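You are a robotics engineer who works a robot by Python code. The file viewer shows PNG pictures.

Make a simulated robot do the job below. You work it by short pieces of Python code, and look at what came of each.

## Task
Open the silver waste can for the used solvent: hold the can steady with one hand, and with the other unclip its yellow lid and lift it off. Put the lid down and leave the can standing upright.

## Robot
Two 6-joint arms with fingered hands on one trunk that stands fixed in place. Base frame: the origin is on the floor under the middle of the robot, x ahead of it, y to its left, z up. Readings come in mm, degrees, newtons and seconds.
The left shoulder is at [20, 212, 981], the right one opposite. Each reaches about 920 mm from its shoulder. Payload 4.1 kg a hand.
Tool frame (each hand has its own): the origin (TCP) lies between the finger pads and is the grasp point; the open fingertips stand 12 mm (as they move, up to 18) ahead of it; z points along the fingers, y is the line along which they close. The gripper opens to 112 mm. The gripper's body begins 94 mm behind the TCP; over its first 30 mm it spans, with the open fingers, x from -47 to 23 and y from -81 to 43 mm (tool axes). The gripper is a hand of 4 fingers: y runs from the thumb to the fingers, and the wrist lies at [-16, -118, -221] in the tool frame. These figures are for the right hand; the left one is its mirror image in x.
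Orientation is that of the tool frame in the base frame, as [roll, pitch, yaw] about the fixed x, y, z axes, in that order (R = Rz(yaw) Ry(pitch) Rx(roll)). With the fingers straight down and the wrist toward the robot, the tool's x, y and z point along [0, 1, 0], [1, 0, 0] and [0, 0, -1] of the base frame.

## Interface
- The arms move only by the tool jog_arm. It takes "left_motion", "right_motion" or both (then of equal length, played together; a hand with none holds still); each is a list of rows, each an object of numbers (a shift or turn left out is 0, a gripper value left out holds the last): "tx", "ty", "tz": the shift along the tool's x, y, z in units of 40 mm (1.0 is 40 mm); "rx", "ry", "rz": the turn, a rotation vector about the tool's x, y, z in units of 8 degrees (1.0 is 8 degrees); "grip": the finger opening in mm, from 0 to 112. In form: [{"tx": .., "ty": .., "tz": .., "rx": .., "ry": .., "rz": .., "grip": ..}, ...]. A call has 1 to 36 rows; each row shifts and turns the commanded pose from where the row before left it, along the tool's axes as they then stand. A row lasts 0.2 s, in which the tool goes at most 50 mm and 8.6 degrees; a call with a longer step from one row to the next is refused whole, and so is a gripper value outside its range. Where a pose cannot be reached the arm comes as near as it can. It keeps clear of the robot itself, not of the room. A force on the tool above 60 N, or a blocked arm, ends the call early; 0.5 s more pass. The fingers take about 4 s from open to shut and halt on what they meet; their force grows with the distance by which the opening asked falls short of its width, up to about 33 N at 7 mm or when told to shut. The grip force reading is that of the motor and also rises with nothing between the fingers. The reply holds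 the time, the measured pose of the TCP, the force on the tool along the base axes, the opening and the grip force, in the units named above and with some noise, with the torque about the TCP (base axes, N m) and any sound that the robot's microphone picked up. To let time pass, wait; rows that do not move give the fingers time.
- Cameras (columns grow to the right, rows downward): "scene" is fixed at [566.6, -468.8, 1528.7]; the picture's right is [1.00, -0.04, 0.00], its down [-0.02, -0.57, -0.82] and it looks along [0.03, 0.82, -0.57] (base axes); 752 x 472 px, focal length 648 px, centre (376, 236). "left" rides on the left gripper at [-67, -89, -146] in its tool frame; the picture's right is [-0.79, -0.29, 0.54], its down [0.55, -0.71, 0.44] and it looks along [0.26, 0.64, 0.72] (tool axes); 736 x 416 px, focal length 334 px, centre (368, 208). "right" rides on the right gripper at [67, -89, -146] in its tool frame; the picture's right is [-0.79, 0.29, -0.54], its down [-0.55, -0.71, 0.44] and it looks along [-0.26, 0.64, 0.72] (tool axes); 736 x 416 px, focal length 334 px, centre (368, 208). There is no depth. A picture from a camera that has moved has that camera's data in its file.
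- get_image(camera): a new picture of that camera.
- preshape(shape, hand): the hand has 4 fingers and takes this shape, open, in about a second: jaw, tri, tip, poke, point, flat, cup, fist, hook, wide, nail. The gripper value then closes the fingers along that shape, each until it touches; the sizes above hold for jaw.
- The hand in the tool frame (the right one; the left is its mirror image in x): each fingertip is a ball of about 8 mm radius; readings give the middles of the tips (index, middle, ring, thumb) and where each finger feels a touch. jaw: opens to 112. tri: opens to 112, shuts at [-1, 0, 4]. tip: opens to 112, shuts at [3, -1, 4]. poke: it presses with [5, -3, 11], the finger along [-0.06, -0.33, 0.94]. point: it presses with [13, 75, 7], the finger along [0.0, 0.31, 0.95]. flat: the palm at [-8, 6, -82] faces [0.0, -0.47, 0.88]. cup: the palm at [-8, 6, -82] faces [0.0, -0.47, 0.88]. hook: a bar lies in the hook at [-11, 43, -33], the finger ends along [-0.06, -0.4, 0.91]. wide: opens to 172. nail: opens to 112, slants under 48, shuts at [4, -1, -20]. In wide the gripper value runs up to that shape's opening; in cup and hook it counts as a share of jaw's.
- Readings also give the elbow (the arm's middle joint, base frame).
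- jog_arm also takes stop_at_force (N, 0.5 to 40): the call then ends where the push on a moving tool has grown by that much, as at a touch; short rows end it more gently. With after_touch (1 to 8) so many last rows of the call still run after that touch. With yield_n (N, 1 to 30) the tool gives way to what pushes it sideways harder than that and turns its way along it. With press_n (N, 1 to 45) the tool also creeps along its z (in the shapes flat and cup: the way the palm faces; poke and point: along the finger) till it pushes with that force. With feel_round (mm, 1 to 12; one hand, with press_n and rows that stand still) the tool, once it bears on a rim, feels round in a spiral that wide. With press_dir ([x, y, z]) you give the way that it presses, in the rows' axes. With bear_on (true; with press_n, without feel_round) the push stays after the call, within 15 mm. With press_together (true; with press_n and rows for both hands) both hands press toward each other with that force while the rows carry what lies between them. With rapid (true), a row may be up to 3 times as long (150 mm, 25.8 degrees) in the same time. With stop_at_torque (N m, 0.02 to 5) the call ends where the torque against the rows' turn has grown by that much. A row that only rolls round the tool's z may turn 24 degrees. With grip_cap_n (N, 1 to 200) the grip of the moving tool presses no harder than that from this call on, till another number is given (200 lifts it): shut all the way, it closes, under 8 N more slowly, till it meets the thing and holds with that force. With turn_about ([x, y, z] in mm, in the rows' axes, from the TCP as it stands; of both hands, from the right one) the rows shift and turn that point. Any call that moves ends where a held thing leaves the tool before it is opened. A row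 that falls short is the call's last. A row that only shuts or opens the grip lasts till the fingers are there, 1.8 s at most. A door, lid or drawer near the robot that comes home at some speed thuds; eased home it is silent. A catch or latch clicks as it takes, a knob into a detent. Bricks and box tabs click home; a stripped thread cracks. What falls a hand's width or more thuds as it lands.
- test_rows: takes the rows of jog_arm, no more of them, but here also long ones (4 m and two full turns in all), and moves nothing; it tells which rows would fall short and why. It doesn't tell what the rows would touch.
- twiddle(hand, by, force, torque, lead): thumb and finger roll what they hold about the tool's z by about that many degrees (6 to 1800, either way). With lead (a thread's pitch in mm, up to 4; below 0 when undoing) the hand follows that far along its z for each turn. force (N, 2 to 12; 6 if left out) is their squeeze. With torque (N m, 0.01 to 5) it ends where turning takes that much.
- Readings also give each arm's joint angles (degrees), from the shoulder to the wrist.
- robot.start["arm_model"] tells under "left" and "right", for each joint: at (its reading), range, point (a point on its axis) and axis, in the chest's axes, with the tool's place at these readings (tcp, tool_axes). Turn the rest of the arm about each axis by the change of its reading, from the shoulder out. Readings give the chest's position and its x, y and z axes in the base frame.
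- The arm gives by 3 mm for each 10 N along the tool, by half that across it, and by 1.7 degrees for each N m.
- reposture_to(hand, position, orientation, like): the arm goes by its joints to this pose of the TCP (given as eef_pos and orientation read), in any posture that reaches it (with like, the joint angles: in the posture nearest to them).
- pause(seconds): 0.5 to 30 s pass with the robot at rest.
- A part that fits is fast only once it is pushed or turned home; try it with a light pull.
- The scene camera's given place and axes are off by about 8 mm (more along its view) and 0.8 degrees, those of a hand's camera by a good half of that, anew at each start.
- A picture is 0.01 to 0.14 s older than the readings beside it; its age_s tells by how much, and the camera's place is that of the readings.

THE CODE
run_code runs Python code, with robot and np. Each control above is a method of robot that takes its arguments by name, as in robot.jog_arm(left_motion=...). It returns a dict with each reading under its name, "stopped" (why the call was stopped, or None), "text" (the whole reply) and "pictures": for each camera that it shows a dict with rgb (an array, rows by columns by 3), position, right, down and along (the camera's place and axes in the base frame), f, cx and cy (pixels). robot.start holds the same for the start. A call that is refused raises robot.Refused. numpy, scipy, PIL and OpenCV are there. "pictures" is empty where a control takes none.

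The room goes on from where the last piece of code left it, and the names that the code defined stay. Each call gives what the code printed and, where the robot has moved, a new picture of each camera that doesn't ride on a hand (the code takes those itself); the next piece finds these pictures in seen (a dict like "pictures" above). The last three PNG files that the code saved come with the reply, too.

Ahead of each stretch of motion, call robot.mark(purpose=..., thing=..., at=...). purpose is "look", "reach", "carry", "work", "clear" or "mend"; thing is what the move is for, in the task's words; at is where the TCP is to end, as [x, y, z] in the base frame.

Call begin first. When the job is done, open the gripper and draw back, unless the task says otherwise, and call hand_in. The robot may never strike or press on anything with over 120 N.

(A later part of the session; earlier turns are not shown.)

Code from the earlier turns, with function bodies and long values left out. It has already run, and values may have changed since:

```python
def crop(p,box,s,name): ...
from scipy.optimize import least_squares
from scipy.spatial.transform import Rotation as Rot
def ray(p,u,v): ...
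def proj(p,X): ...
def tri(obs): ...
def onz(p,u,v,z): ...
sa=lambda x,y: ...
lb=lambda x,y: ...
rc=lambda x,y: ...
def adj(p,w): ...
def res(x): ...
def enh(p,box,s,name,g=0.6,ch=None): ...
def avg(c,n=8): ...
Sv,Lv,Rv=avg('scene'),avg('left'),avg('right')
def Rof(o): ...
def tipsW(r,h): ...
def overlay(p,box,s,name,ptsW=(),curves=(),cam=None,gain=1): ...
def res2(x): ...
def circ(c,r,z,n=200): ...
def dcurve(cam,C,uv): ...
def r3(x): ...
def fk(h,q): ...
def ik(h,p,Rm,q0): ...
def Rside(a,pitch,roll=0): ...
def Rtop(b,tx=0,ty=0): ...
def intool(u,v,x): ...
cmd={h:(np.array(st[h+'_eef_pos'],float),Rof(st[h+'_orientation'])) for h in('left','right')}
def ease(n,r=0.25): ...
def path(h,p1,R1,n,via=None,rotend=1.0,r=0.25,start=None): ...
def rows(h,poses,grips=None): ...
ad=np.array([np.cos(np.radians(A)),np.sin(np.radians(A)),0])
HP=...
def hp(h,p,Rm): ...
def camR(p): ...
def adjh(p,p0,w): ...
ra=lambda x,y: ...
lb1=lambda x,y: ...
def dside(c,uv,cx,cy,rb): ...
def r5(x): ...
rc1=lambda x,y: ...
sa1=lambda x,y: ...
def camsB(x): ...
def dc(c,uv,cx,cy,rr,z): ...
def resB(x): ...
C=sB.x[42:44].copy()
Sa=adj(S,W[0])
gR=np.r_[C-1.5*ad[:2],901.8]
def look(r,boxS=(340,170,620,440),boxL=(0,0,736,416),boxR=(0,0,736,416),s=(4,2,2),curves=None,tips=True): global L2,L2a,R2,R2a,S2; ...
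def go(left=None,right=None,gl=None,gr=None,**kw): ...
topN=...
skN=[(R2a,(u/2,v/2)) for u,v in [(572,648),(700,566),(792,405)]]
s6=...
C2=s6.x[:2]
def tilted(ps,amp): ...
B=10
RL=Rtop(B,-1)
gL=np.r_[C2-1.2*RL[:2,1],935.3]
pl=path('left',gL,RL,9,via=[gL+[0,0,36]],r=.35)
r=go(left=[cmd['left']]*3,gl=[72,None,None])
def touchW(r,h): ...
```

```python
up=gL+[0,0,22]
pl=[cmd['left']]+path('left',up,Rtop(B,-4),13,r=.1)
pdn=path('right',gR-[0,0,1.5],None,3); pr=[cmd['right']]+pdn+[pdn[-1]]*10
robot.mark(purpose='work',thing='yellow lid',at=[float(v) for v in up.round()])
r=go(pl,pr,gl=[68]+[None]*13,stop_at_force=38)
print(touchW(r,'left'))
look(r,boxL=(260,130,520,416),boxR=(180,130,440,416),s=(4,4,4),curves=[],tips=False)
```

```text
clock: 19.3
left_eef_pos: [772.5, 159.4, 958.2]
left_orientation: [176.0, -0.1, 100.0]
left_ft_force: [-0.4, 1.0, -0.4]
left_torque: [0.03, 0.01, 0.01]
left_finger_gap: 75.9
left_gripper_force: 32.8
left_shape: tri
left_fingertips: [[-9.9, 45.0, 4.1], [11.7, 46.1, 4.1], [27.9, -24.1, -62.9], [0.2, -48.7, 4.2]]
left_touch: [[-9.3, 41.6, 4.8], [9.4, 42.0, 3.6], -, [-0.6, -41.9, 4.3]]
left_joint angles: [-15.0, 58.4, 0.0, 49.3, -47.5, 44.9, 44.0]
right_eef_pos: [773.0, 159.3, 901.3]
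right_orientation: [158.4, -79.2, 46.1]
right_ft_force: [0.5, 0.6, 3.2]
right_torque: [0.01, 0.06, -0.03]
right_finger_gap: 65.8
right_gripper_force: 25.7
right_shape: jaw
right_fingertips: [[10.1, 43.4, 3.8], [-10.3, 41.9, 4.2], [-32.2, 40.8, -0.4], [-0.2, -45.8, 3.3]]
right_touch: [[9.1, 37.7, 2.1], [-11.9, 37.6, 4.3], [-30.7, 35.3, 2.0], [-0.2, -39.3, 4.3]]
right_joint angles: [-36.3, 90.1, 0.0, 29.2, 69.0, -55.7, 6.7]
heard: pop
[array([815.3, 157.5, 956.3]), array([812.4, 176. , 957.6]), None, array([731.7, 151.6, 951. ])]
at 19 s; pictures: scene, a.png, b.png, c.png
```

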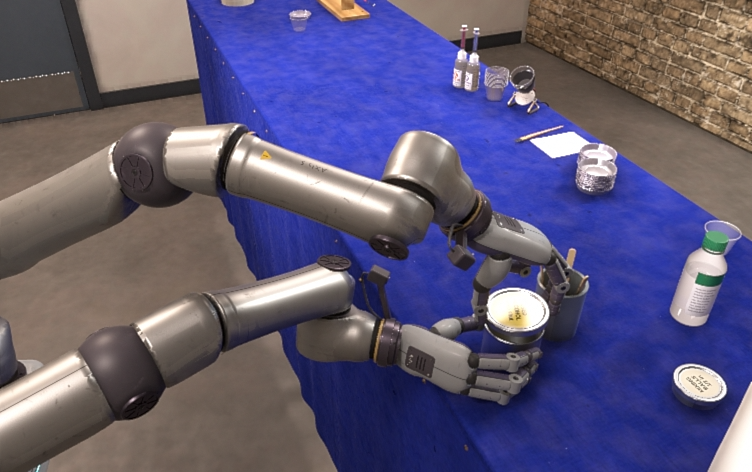

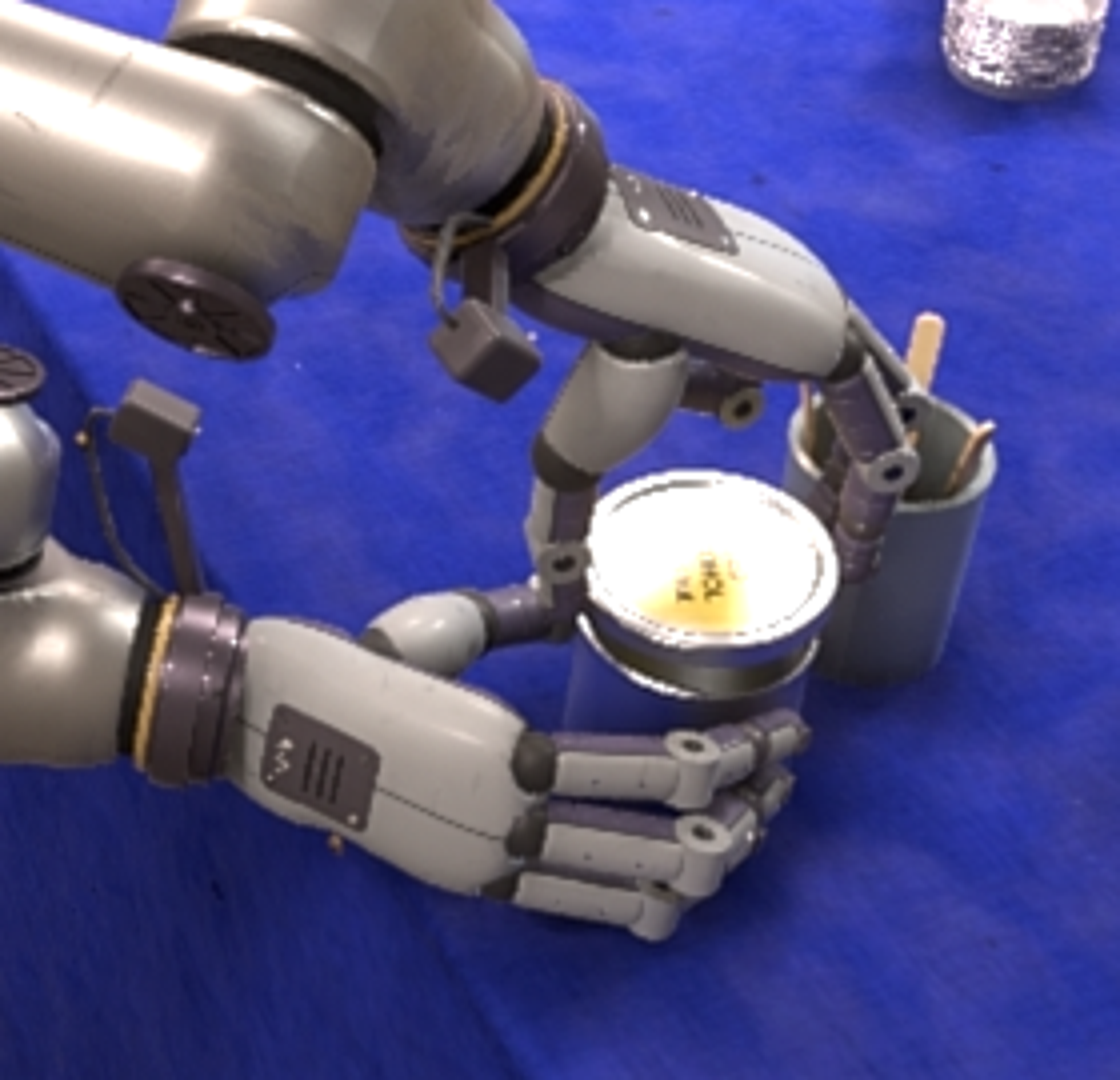

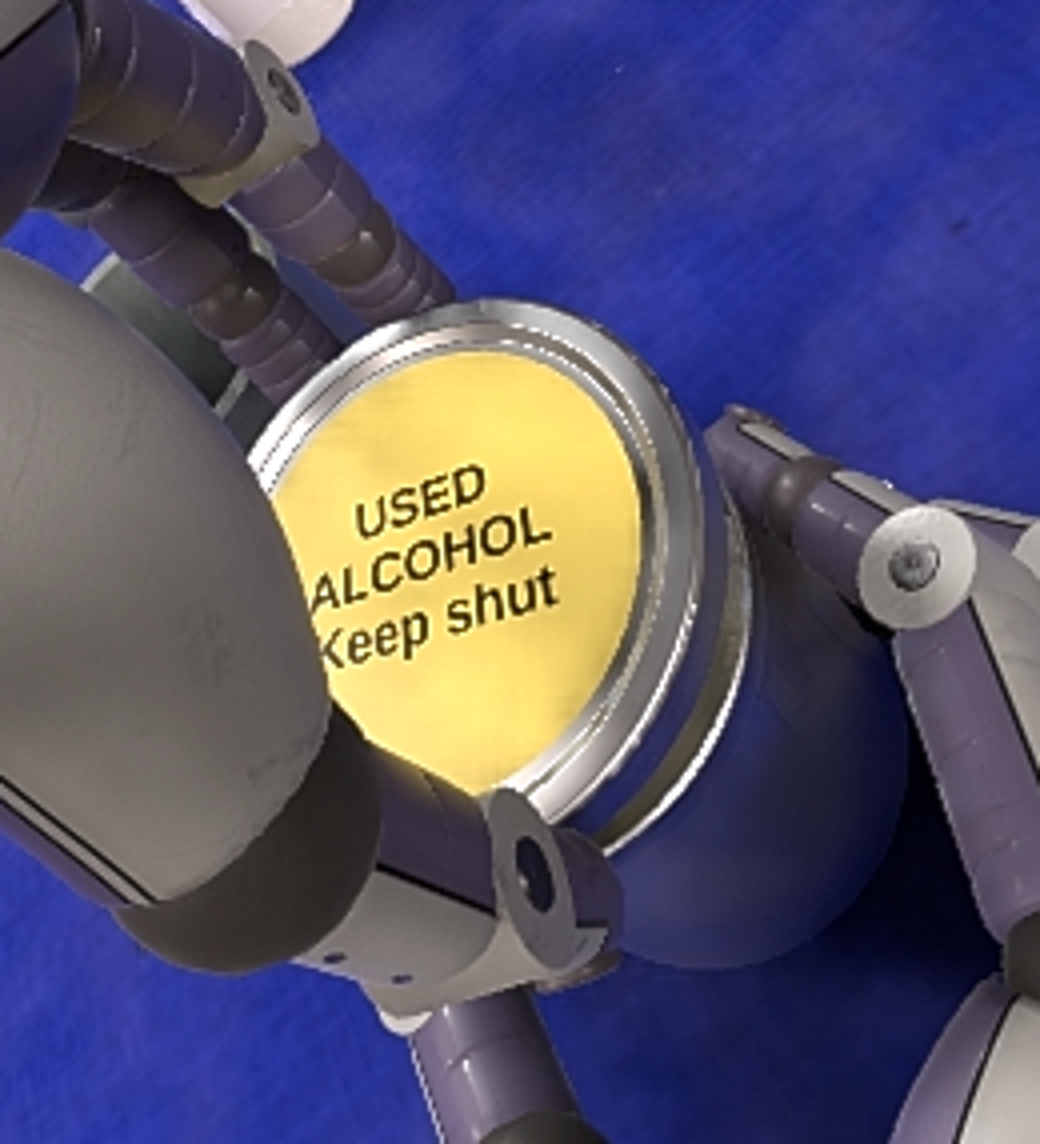

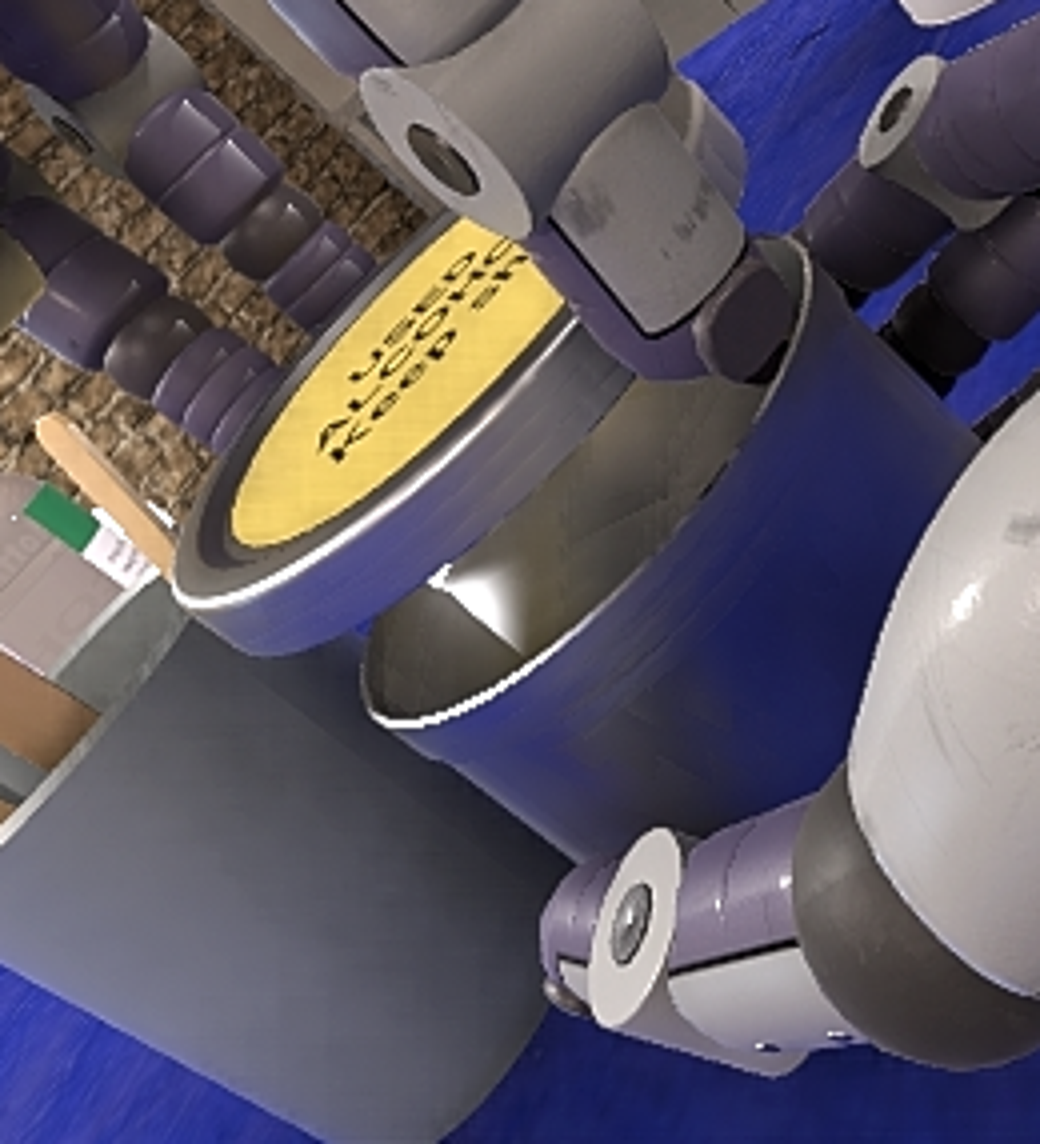

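```python
dst=np.array([700,335,880.]); RD=Rtop(0,-0.3)
pl=path('left',dst,RD,15,via=[[725,158,992],[695,185,990],[700,335,995]],r=.25)
HL=np.array([[-10,45,4,8],[12,46,4,8],[0,-49,4,10],[-12,57,-37,11],[11,62,-42,11],[34,28,-46,11],[0,-51,-20,11],[0,-47,-55,12],[0,-38,-85,17],[34,33,-93,14],[36,10,-100,16],[36,-46,-120,16],[-10,-46,-120,16],[16,-72,-160,45],[16,-118,-221,60],[-67,-89,-146,24]]+[[40*np.cos(t),40*np.sin(t),4,5] for t in np.arange(0,6.28,.3)])
PR=hp('right',*cmd['right']); obs=np.r_[np.c_[PR,HP[:,3]],[[671,147,930,16],[688,162,921,15]]]
JR=fk('right',r['right_joint angles'])[2]; obs=np.r_[obs,[np.r_[JR[5]+[0,0,50],55]]]
stk=np.array([[819,228,975,8],[826,228,955,8],[874,198,975,8],[871,259,975,8]]+[[855+34*np.cos(t),228.5+34*np.sin(t),941,3] for t in np.arange(0,6.28,.3)])
for p,Rm in pl:
    P=p+HL[:,:3]@Rm.T
    f=lambda O:(np.linalg.norm(P[:,None]-O[None,:,:3],axis=2)-HL[:,3][:,None]-O[None,:,3]).min().round()
    print(p.round(),f(obs),f(stk))
print(robot.test_rows(left_motion=rows('left',pl))['text'])
overlay(Sv,(250,120,650,420),3,'a.png',curves=[circ(dst[:2],42,860.5),circ(dst[:2],65,860.5)],cam=Sa)
```

```text
[770. 159. 959.] 22.0 24.0
[764. 159. 963.] 21.0 30.0
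[754. 161. 970.] 21.0 37.0
[741. 166. 977.] 21.0 39.0
[729. 177. 982.] 26.0 41.0
[719. 192. 984.] 24.0 43.0
[712. 212. 984.] 21.0 47.0
[706. 236. 981.] 28.0 51.0
[703. 261. 974.] 46.0 56.0
[701. 287. 962.] 63.0 64.0
[700. 310. 945.] 65.0 76.0
[700. 326. 921.] 60.0 85.0
[700. 333. 900.] 51.0 87.0
[700. 335. 885.] 45.0 90.0
[700. 335. 880.] 43.0 91.0
every row is in reach
left fingertips at the last pose, as now bent (base frame): [[746.0, 325.0, 876.0], [746.0, 346.0, 876.0], [676.0, 363.0, 943.0], [652.0, 335.0, 876.0]]
at 19 s; pictures: scene, a.png
```

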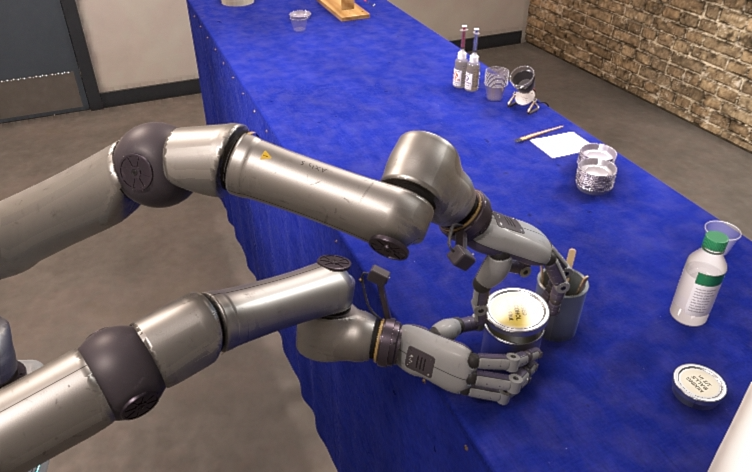

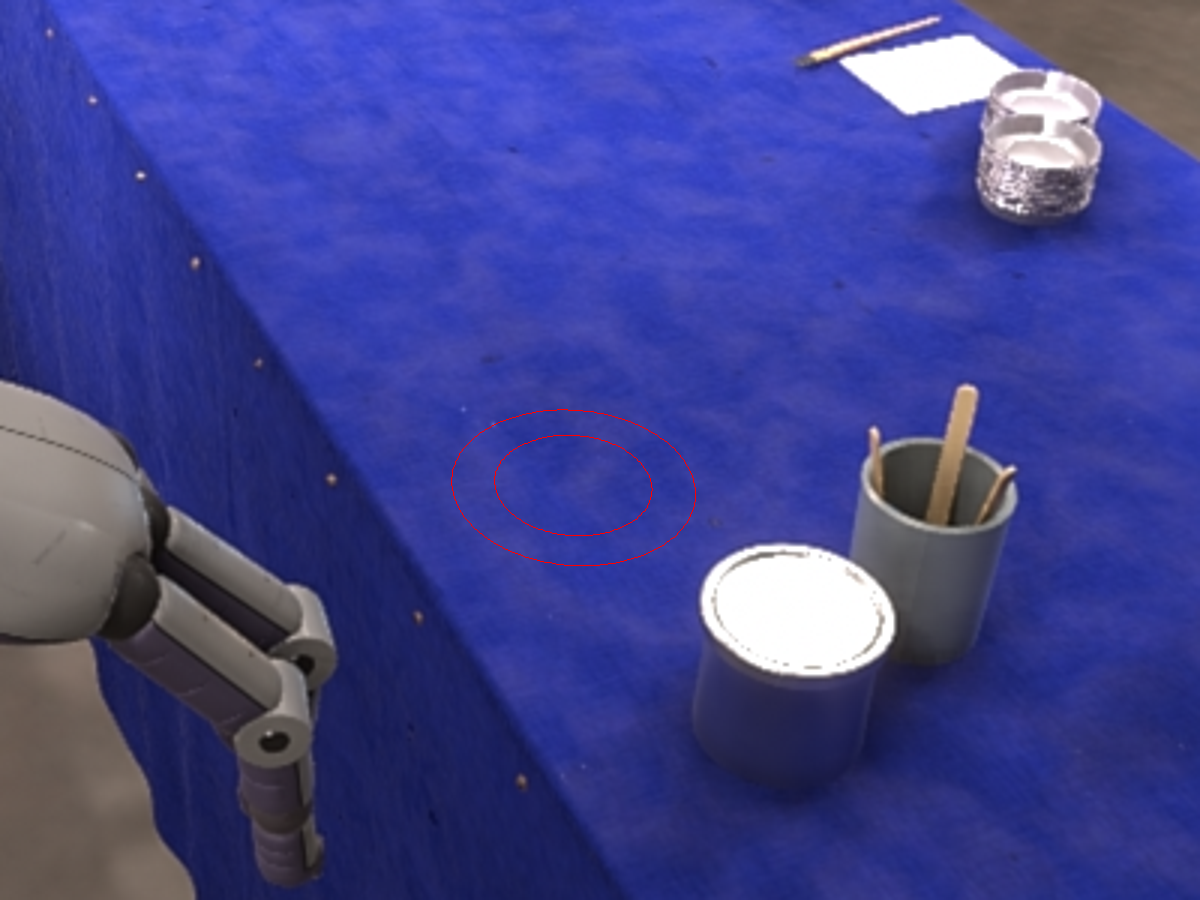

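```python
dst=np.array([708,335,881.])
pl=path('left',dst,RD,15,via=[[730,158,992],[701,185,990],[707,335,995]],r=.25)
robot.mark(purpose='carry',thing='yellow lid',at=[708.,335.,873.])
r=go(pl)
if r['ok']:
    r=go(path('left',dst-[0,0,13],None,9,r=.01),stop_at_force=2.5)
print(touchW(r,'left'))
look(r,boxS=(300,130,600,420),boxL=(260,130,520,416),s=(4,4,2),curves=[],tips=False)
```

```text
clock: 22.8
left_eef_pos: [709.1, 334.0, 881.5]
left_orientation: [179.5, 0.2, 90.2]
left_ft_force: [-1.1, 0.0, 0.0]
left_torque: [0.02, 0.02, 0.0]
left_finger_gap: 75.9
left_gripper_force: 32.7
left_shape: tri
left_fingertips: [[-9.9, 45.0, 4.1], [11.7, 46.1, 4.1], [27.9, -24.1, -62.9], [0.2, -48.7, 4.2]]
left_touch: [[-10.1, 42.4, 4.4], [8.9, 41.3, 4.1], -, [0.9, -42.0, 4.4]]
left_joint angles: [3.7, 45.9, 0.0, 72.5, -32.8, 25.2, 15.0]
right_eef_pos: [773.0, 159.3, 901.4]
right_orientation: [159.7, -79.2, 44.9]
right_ft_force: [0.9, 0.8, 3.0]
right_torque: [0.04, 0.04, -0.01]
right_finger_gap: 65.8
right_gripper_force: 26.2
right_shape: jaw
right_fingertips: [[10.1, 43.4, 3.8], [-10.3, 41.9, 4.2], [-31.7, 41.0, 0.3], [-0.2, -45.8, 3.3]]
right_touch: [[9.7, 38.0, 2.1], [-11.9, 37.6, 4.0], [-30.4, 36.4, 2.2], [0.0, -38.6, 3.6]]
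right_joint angles: [-36.3, 90.0, 0.0, 29.2, 69.1, -55.7, 6.7]
clock: 25.0
left_eef_pos: [707.2, 336.6, 872.9]
left_orientation: [179.6, 0.2, 90.1]
left_ft_force: [-0.3, -0.7, 1.0]
left_torque: [0.01, 0.03, 0.04]
left_finger_gap: 75.9
left_gripper_force: 33.3
left_shape: tri
left_fingertips: [[-9.9, 45.0, 4.1], [11.7, 46.1, 4.1], [27.9, -24.1, -62.9], [0.2, -48.7, 4.2]]
left_touch: [[-10.3, 41.5, 4.1], [8.7, 41.8, 4.5], -, [0.5, -42.2, 4.1]]
left_joint angles: [4.1, 46.2, 0.0, 73.5, -33.9, 24.0, 16.0]
right_eef_pos: [772.9, 159.3, 901.7]
right_orientation: [159.7, -79.2, 44.9]
right_ft_force: [0.5, 0.8, 0.6]
right_torque: [0.03, 0.1, 0.01]
right_finger_gap: 65.8
right_gripper_force: 25.5
right_shape: jaw
right_fingertips: [[10.1, 43.4, 3.8], [-10.3, 41.9, 4.2], [-31.7, 41.0, 0.3], [-0.2, -45.8, 3.3]]
right_touch: [[10.2, 38.4, 2.0], [-10.8, 37.2, 3.6], [-30.6, 36.3, 2.4], [-0.9, -38.7, 4.2]]
right_joint angles: [-36.3, 90.0, 0.0, 29.2, 69.2, -55.7, 6.6]
stopped in row 9 (left hand): the force on the tool changed by as much as was asked; the commanded pose now lies on the row's line, as far along as the tool got
[array([748.7, 326.4, 869.1]), array([749. , 345.4, 868.7]), None, array([665. , 337. , 868.5])]
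at 25 s; pictures: scene, a.png, b.png, c.png
```

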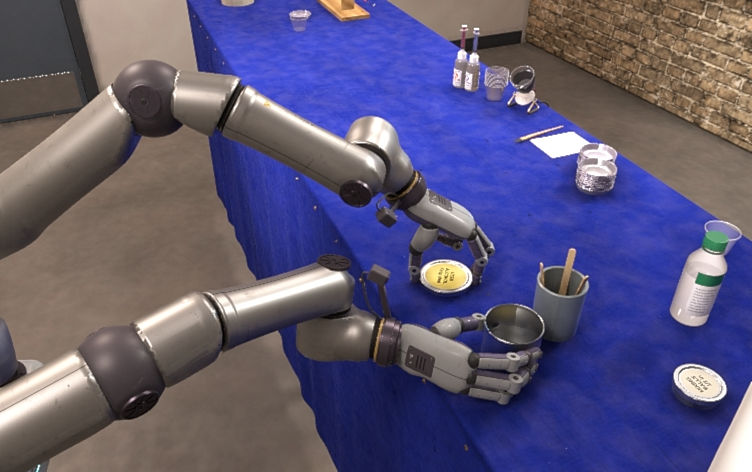

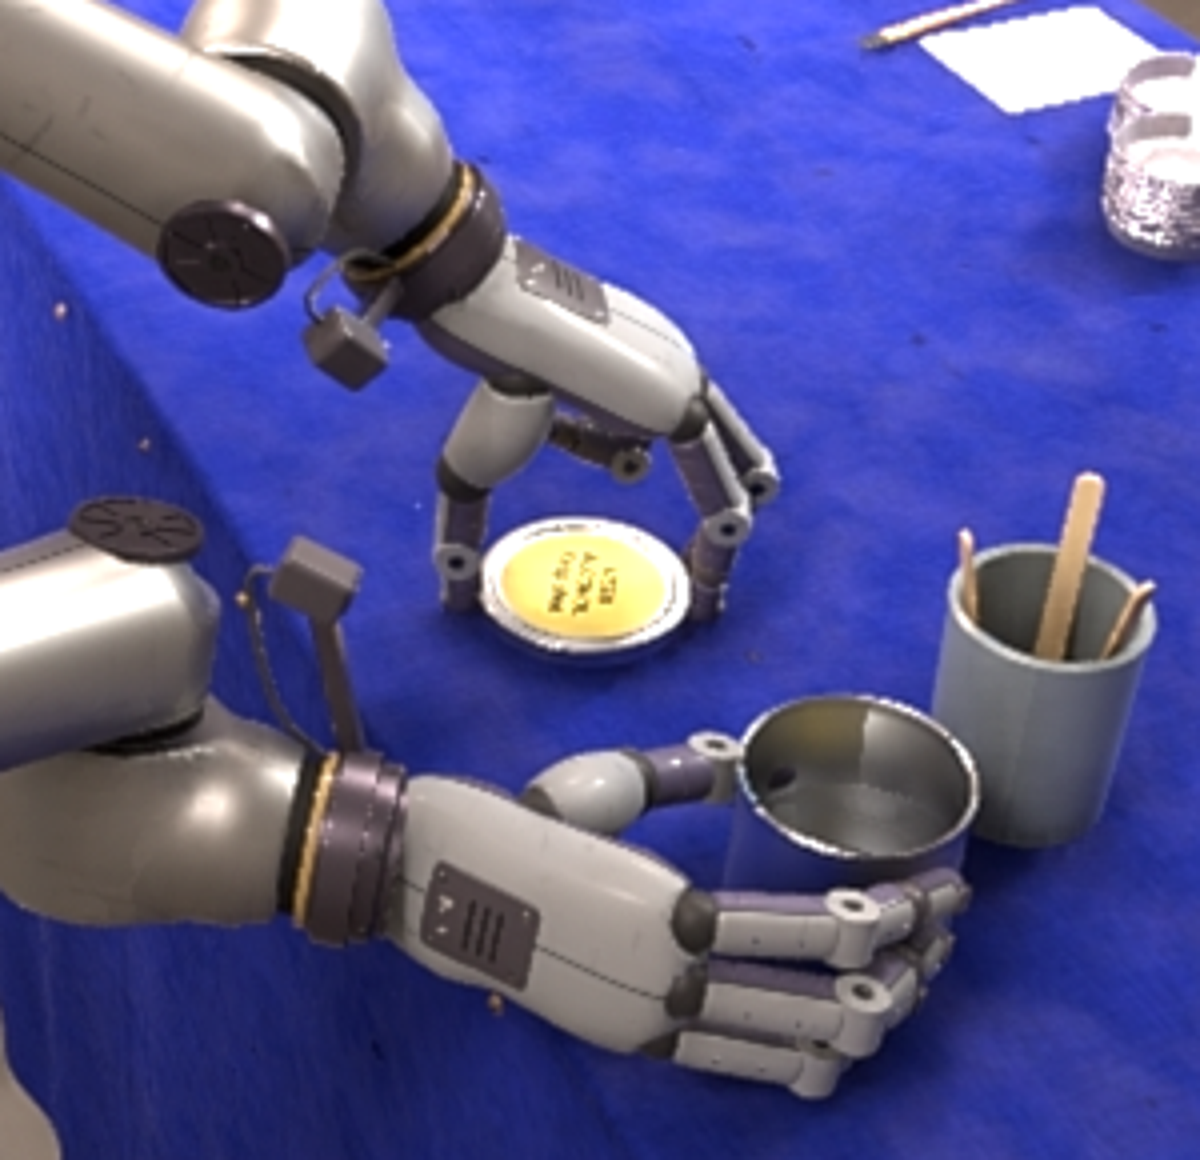

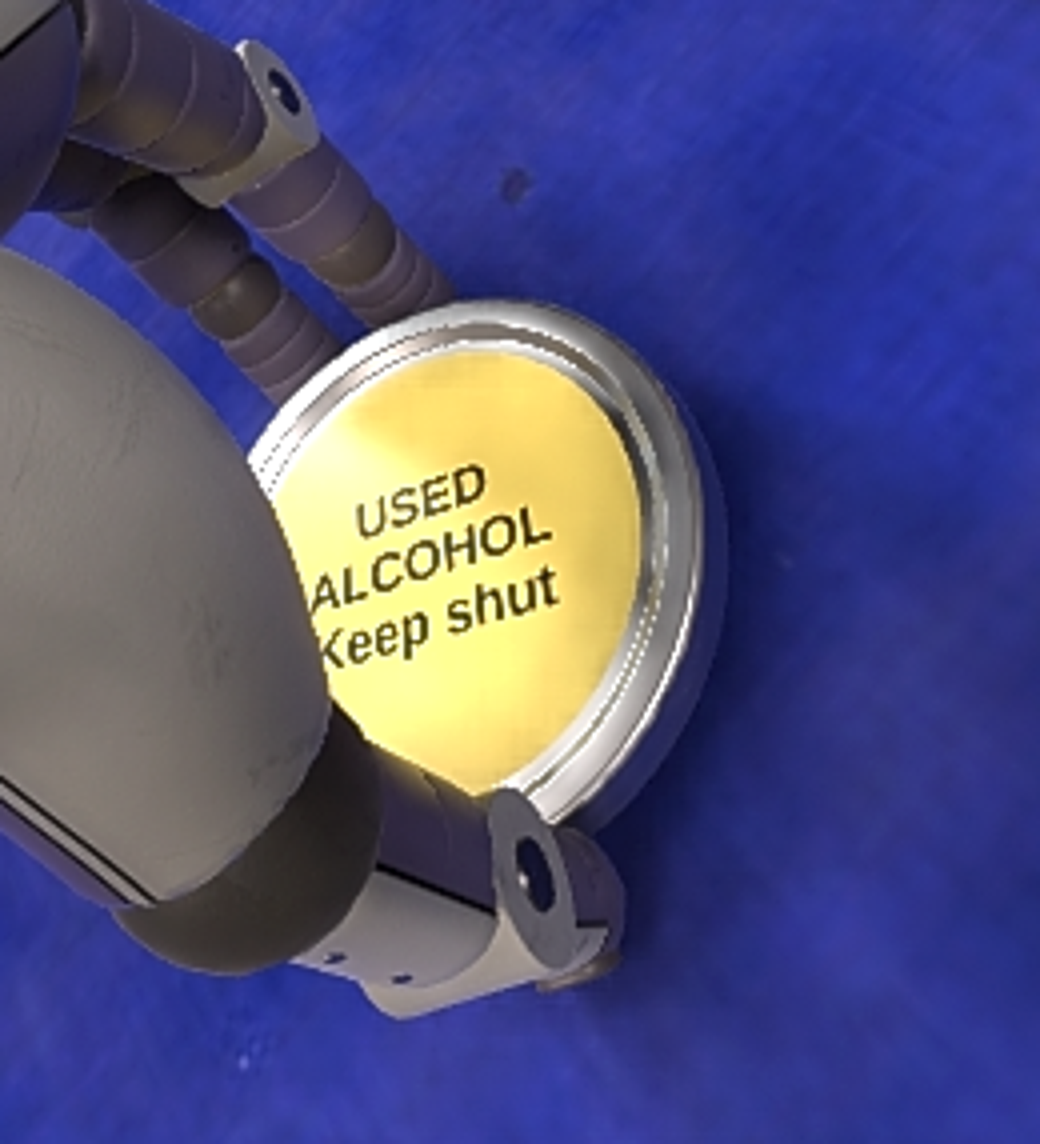

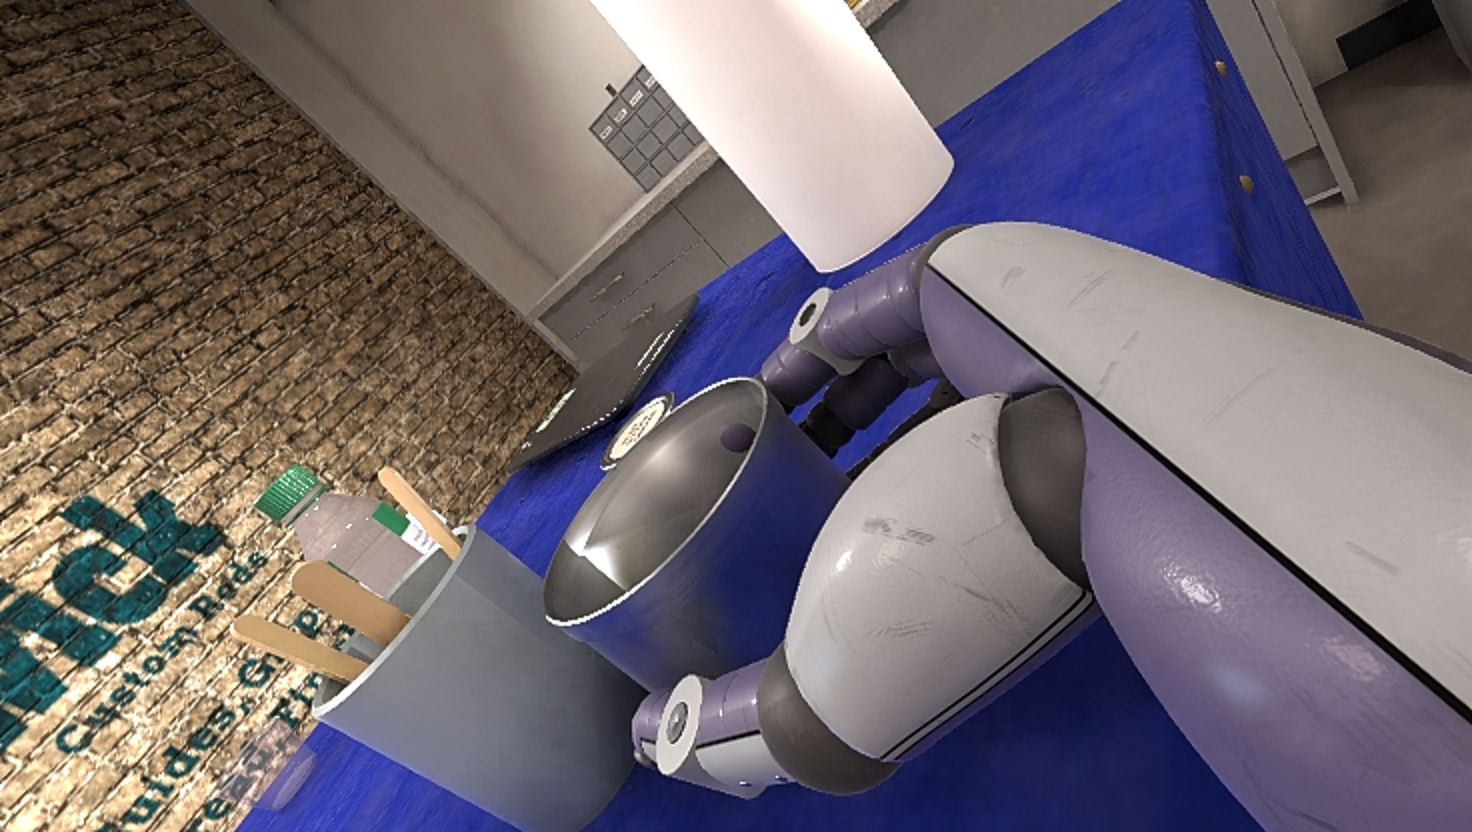

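```python
endL=np.array([655,345,1010.]); endR=np.r_[gR[:2]-140*ad[:2],935]
robot.mark(purpose='clear',thing='yellow lid and silver waste can',at=[float(v) for v in endL])
r=go([cmd['left']]*2,[cmd['right']]*2,gl=[101,None],gr=[100,None])
if r['ok'] and r['left_finger_gap']>94 and r['right_finger_gap']>90:
    pl=path('left',endL,None,10,via=[cmd['left'][0]+[0,0,90]],r=.35)
    pr=path('right',endR,None,10,via=[np.r_[gR[:2]-80*ad[:2],908]],r=.35)
    r=go(pl,pr,gl=[112]+[None]*9,gr=[112]+[None]*9)
look(r,boxS=(300,130,600,420),s=(4,2,2),curves=[circ(C,38.4,860.8),circ(C,38.4,931),circ((854.7,229.6),35.8,942.7)],tips=False)
```

```text
clock: 26.6
left_eef_pos: [707.4, 336.7, 872.9]
left_orientation: [179.5, 0.2, 90.1]
left_ft_force: [0.3, -0.3, -1.0]
left_mean force: [-0.33, -0.16, 0.1]
left_torque: [-0.03, 0.01, 0.0]
left_finger_gap: 101.5
left_gripper_force: 0.0
left_shape: tri
left_fingertips: [[-10.6, 58.9, 4.1], [10.9, 57.9, 5.3], [26.4, -22.4, -46.1], [-0.2, -59.2, 2.8]]
left_joint angles: [4.1, 46.2, 0.0, 73.6, -34.1, 23.9, 16.1]
right_eef_pos: [773.0, 159.2, 901.3]
right_orientation: [158.8, -79.2, 45.6]
right_ft_force: [0.2, 0.3, -0.9]
right_mean force: [0.3, 0.04, 0.4]
right_torque: [-0.03, -0.02, -0.01]
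right_finger_gap: 100.3
right_gripper_force: 0.0
right_shape: jaw
right_fingertips: [[10.9, 57.2, 5.1], [-10.9, 57.4, 3.7], [-34.5, 56.8, 0.9], [0.1, -58.7, 3.1]]
right_joint angles: [-36.3, 90.1, 0.0, 29.2, 68.9, -55.8, 6.7]
clock: 29.0
left_eef_pos: [657.2, 342.7, 1010.8]
left_orientation: [179.9, 0.1, 90.1]
left_ft_force: [0.4, -0.2, 0.1]
left_torque: [0.02, 0.01, 0.0]
left_finger_gap: 107.6
left_gripper_force: 0.1
left_shape: tri
left_fingertips: [[-12.0, 62.7, 4.3], [10.4, 64.6, 5.7], [27.3, -21.5, -44.7], [0.1, -64.1, 1.6]]
left_joint angles: [-0.4, 32.3, 0.0, 72.2, -25.8, 39.6, 8.5]
right_eef_pos: [644.1, 102.0, 935.9]
right_orientation: [158.8, -79.2, 45.6]
right_ft_force: [0.6, -0.1, 0.8]
right_torque: [0.02, -0.01, -0.01]
right_finger_gap: 107.6
right_gripper_force: 0.0
right_shape: jaw
right_fingertips: [[11.8, 63.6, 4.6], [-11.0, 63.8, 4.1], [-34.1, 65.2, 1.1], [0.2, -64.3, 1.4]]
right_joint angles: [-42.4, 66.8, 0.0, 84.0, 60.4, -73.6, 36.1]
at 29 s; pictures: scene, a.png, b.png, c.png
```

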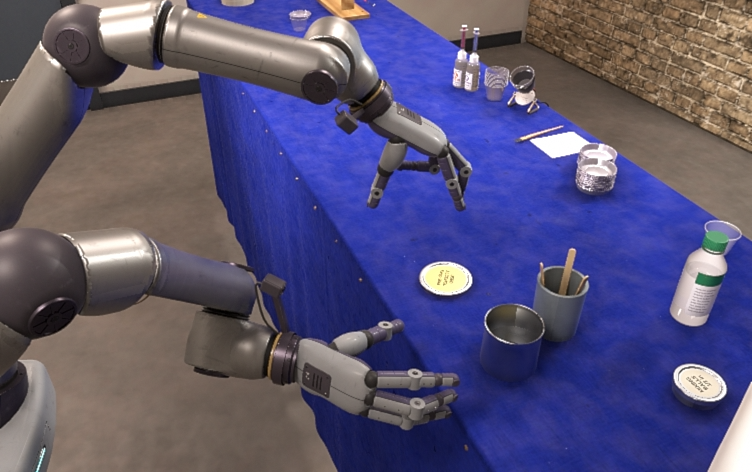

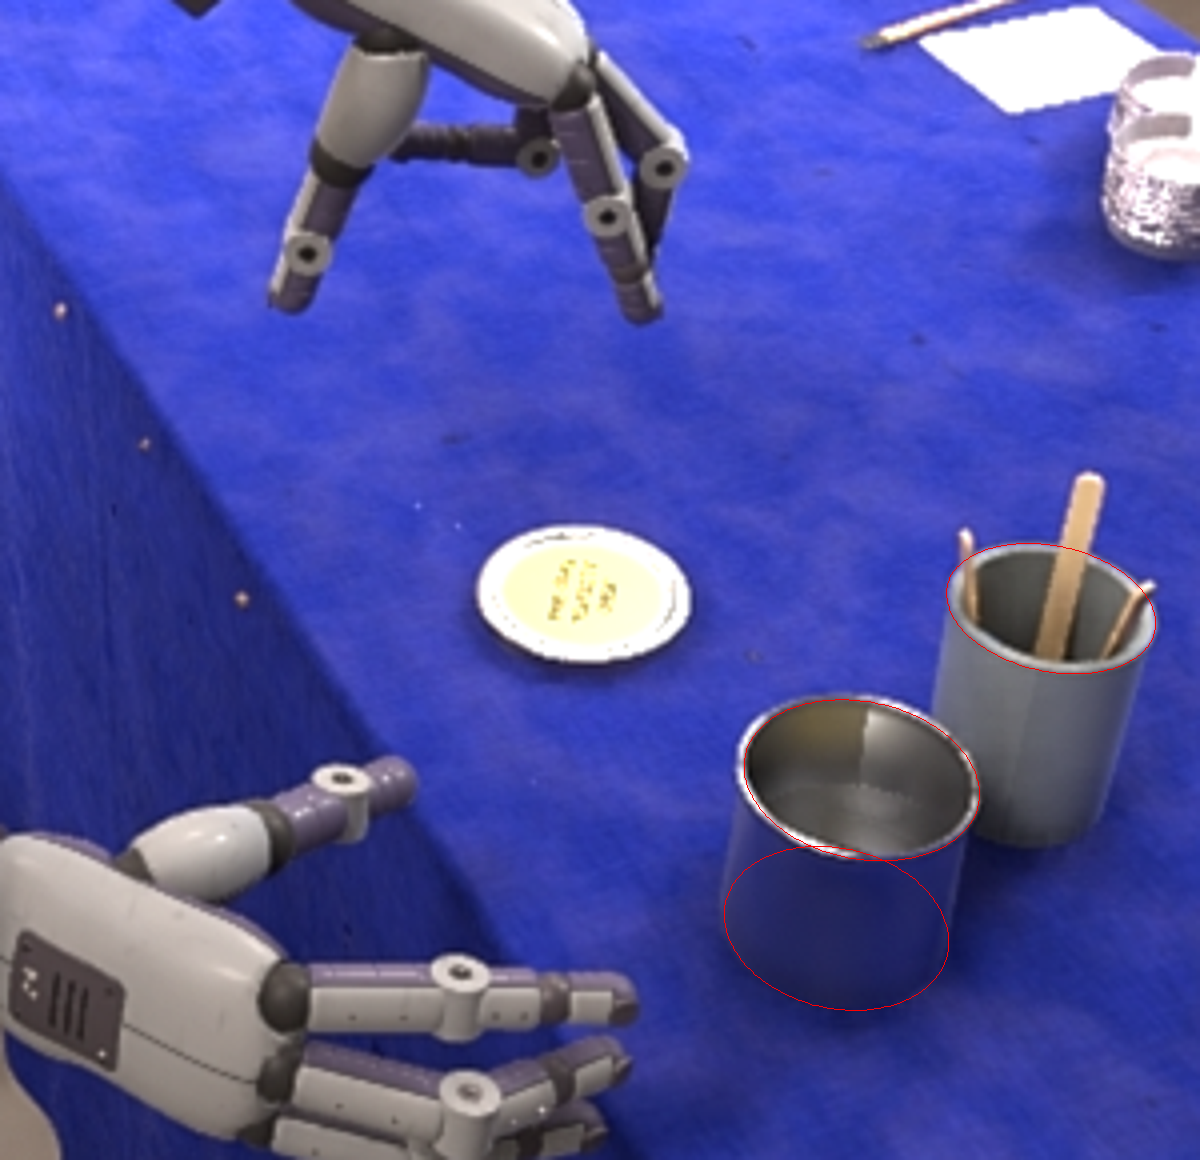

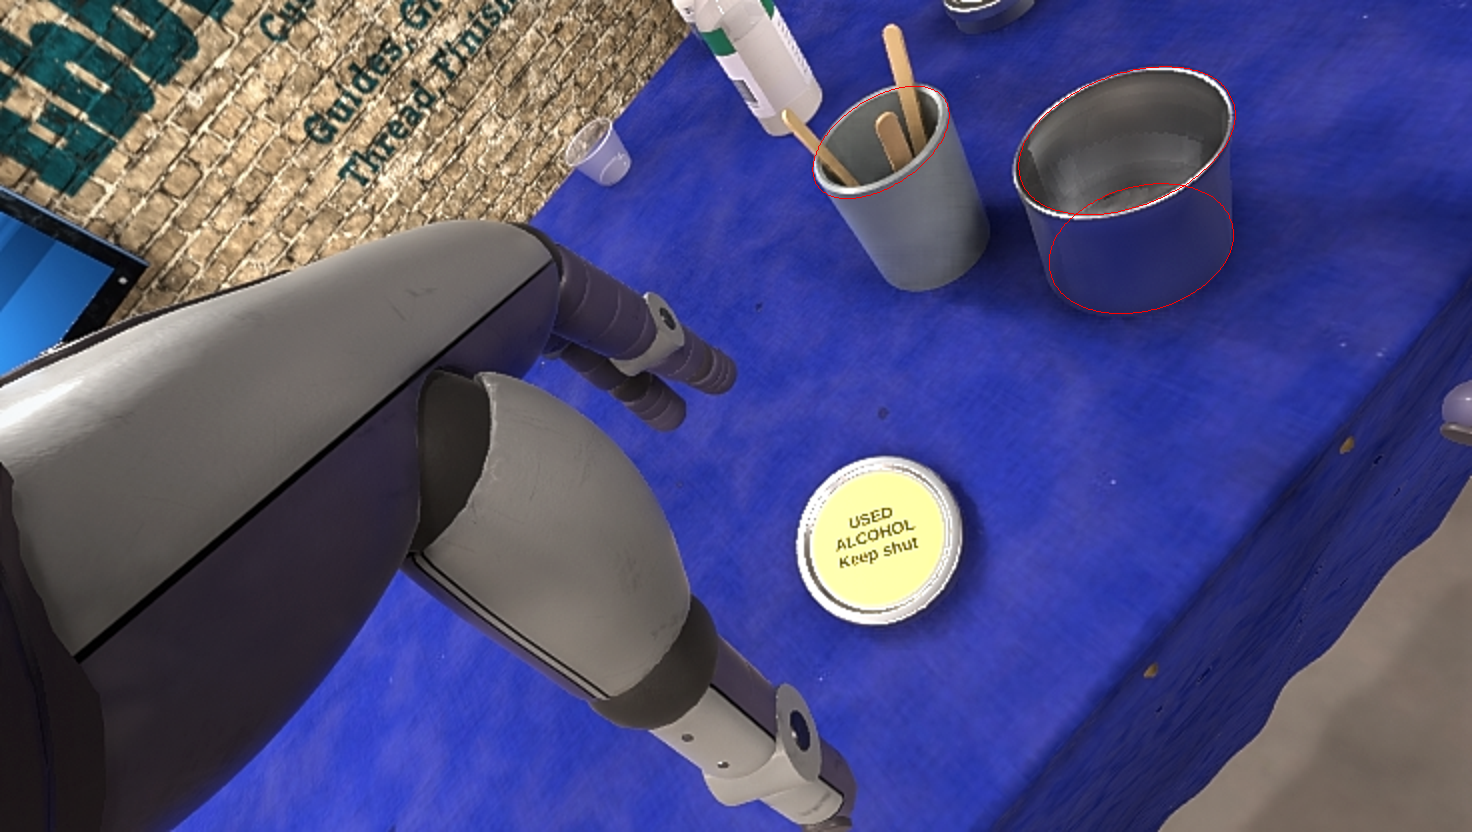

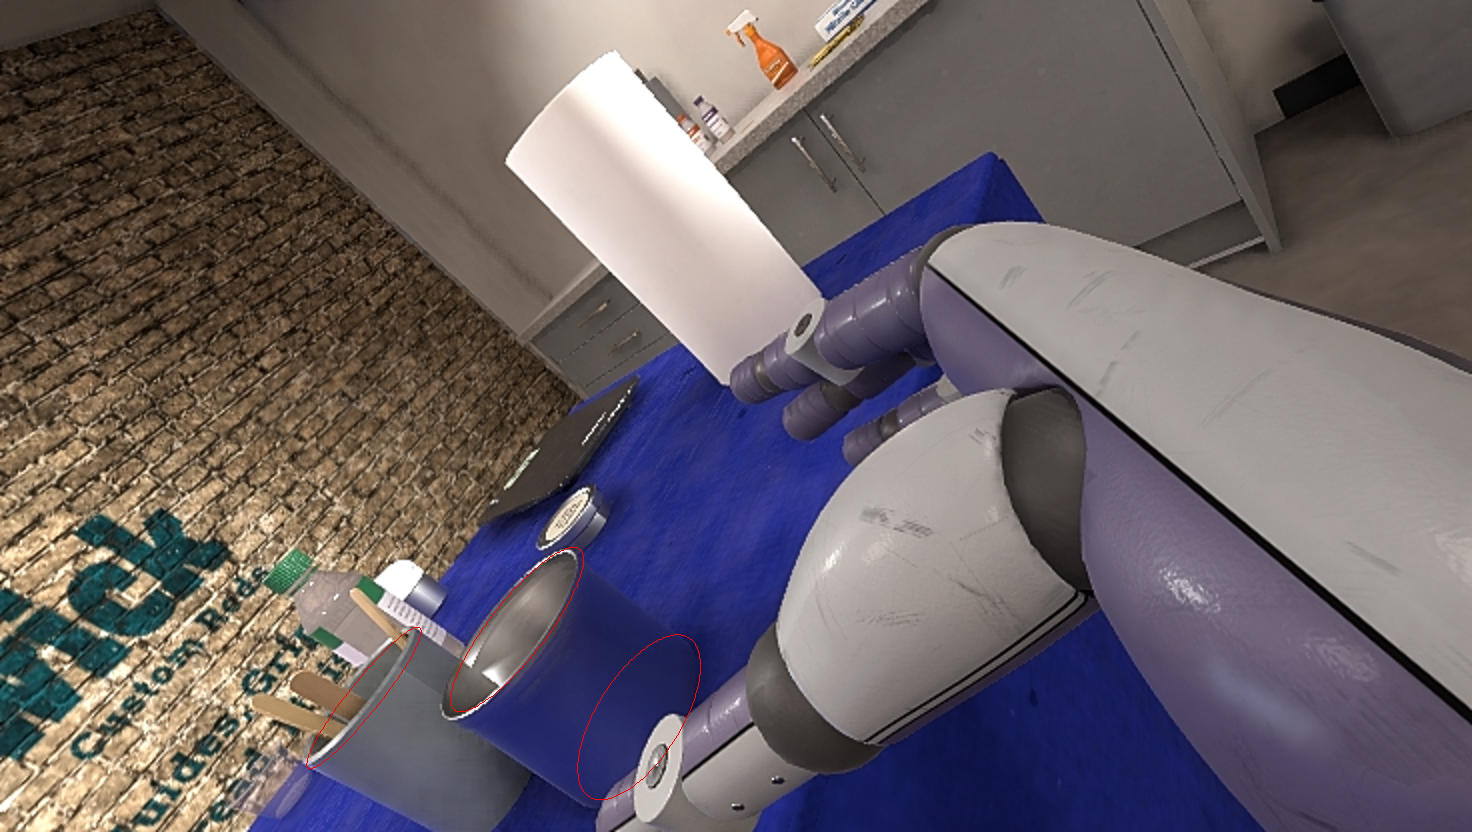

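Request:
hand_in()

```text
Handed in.
```

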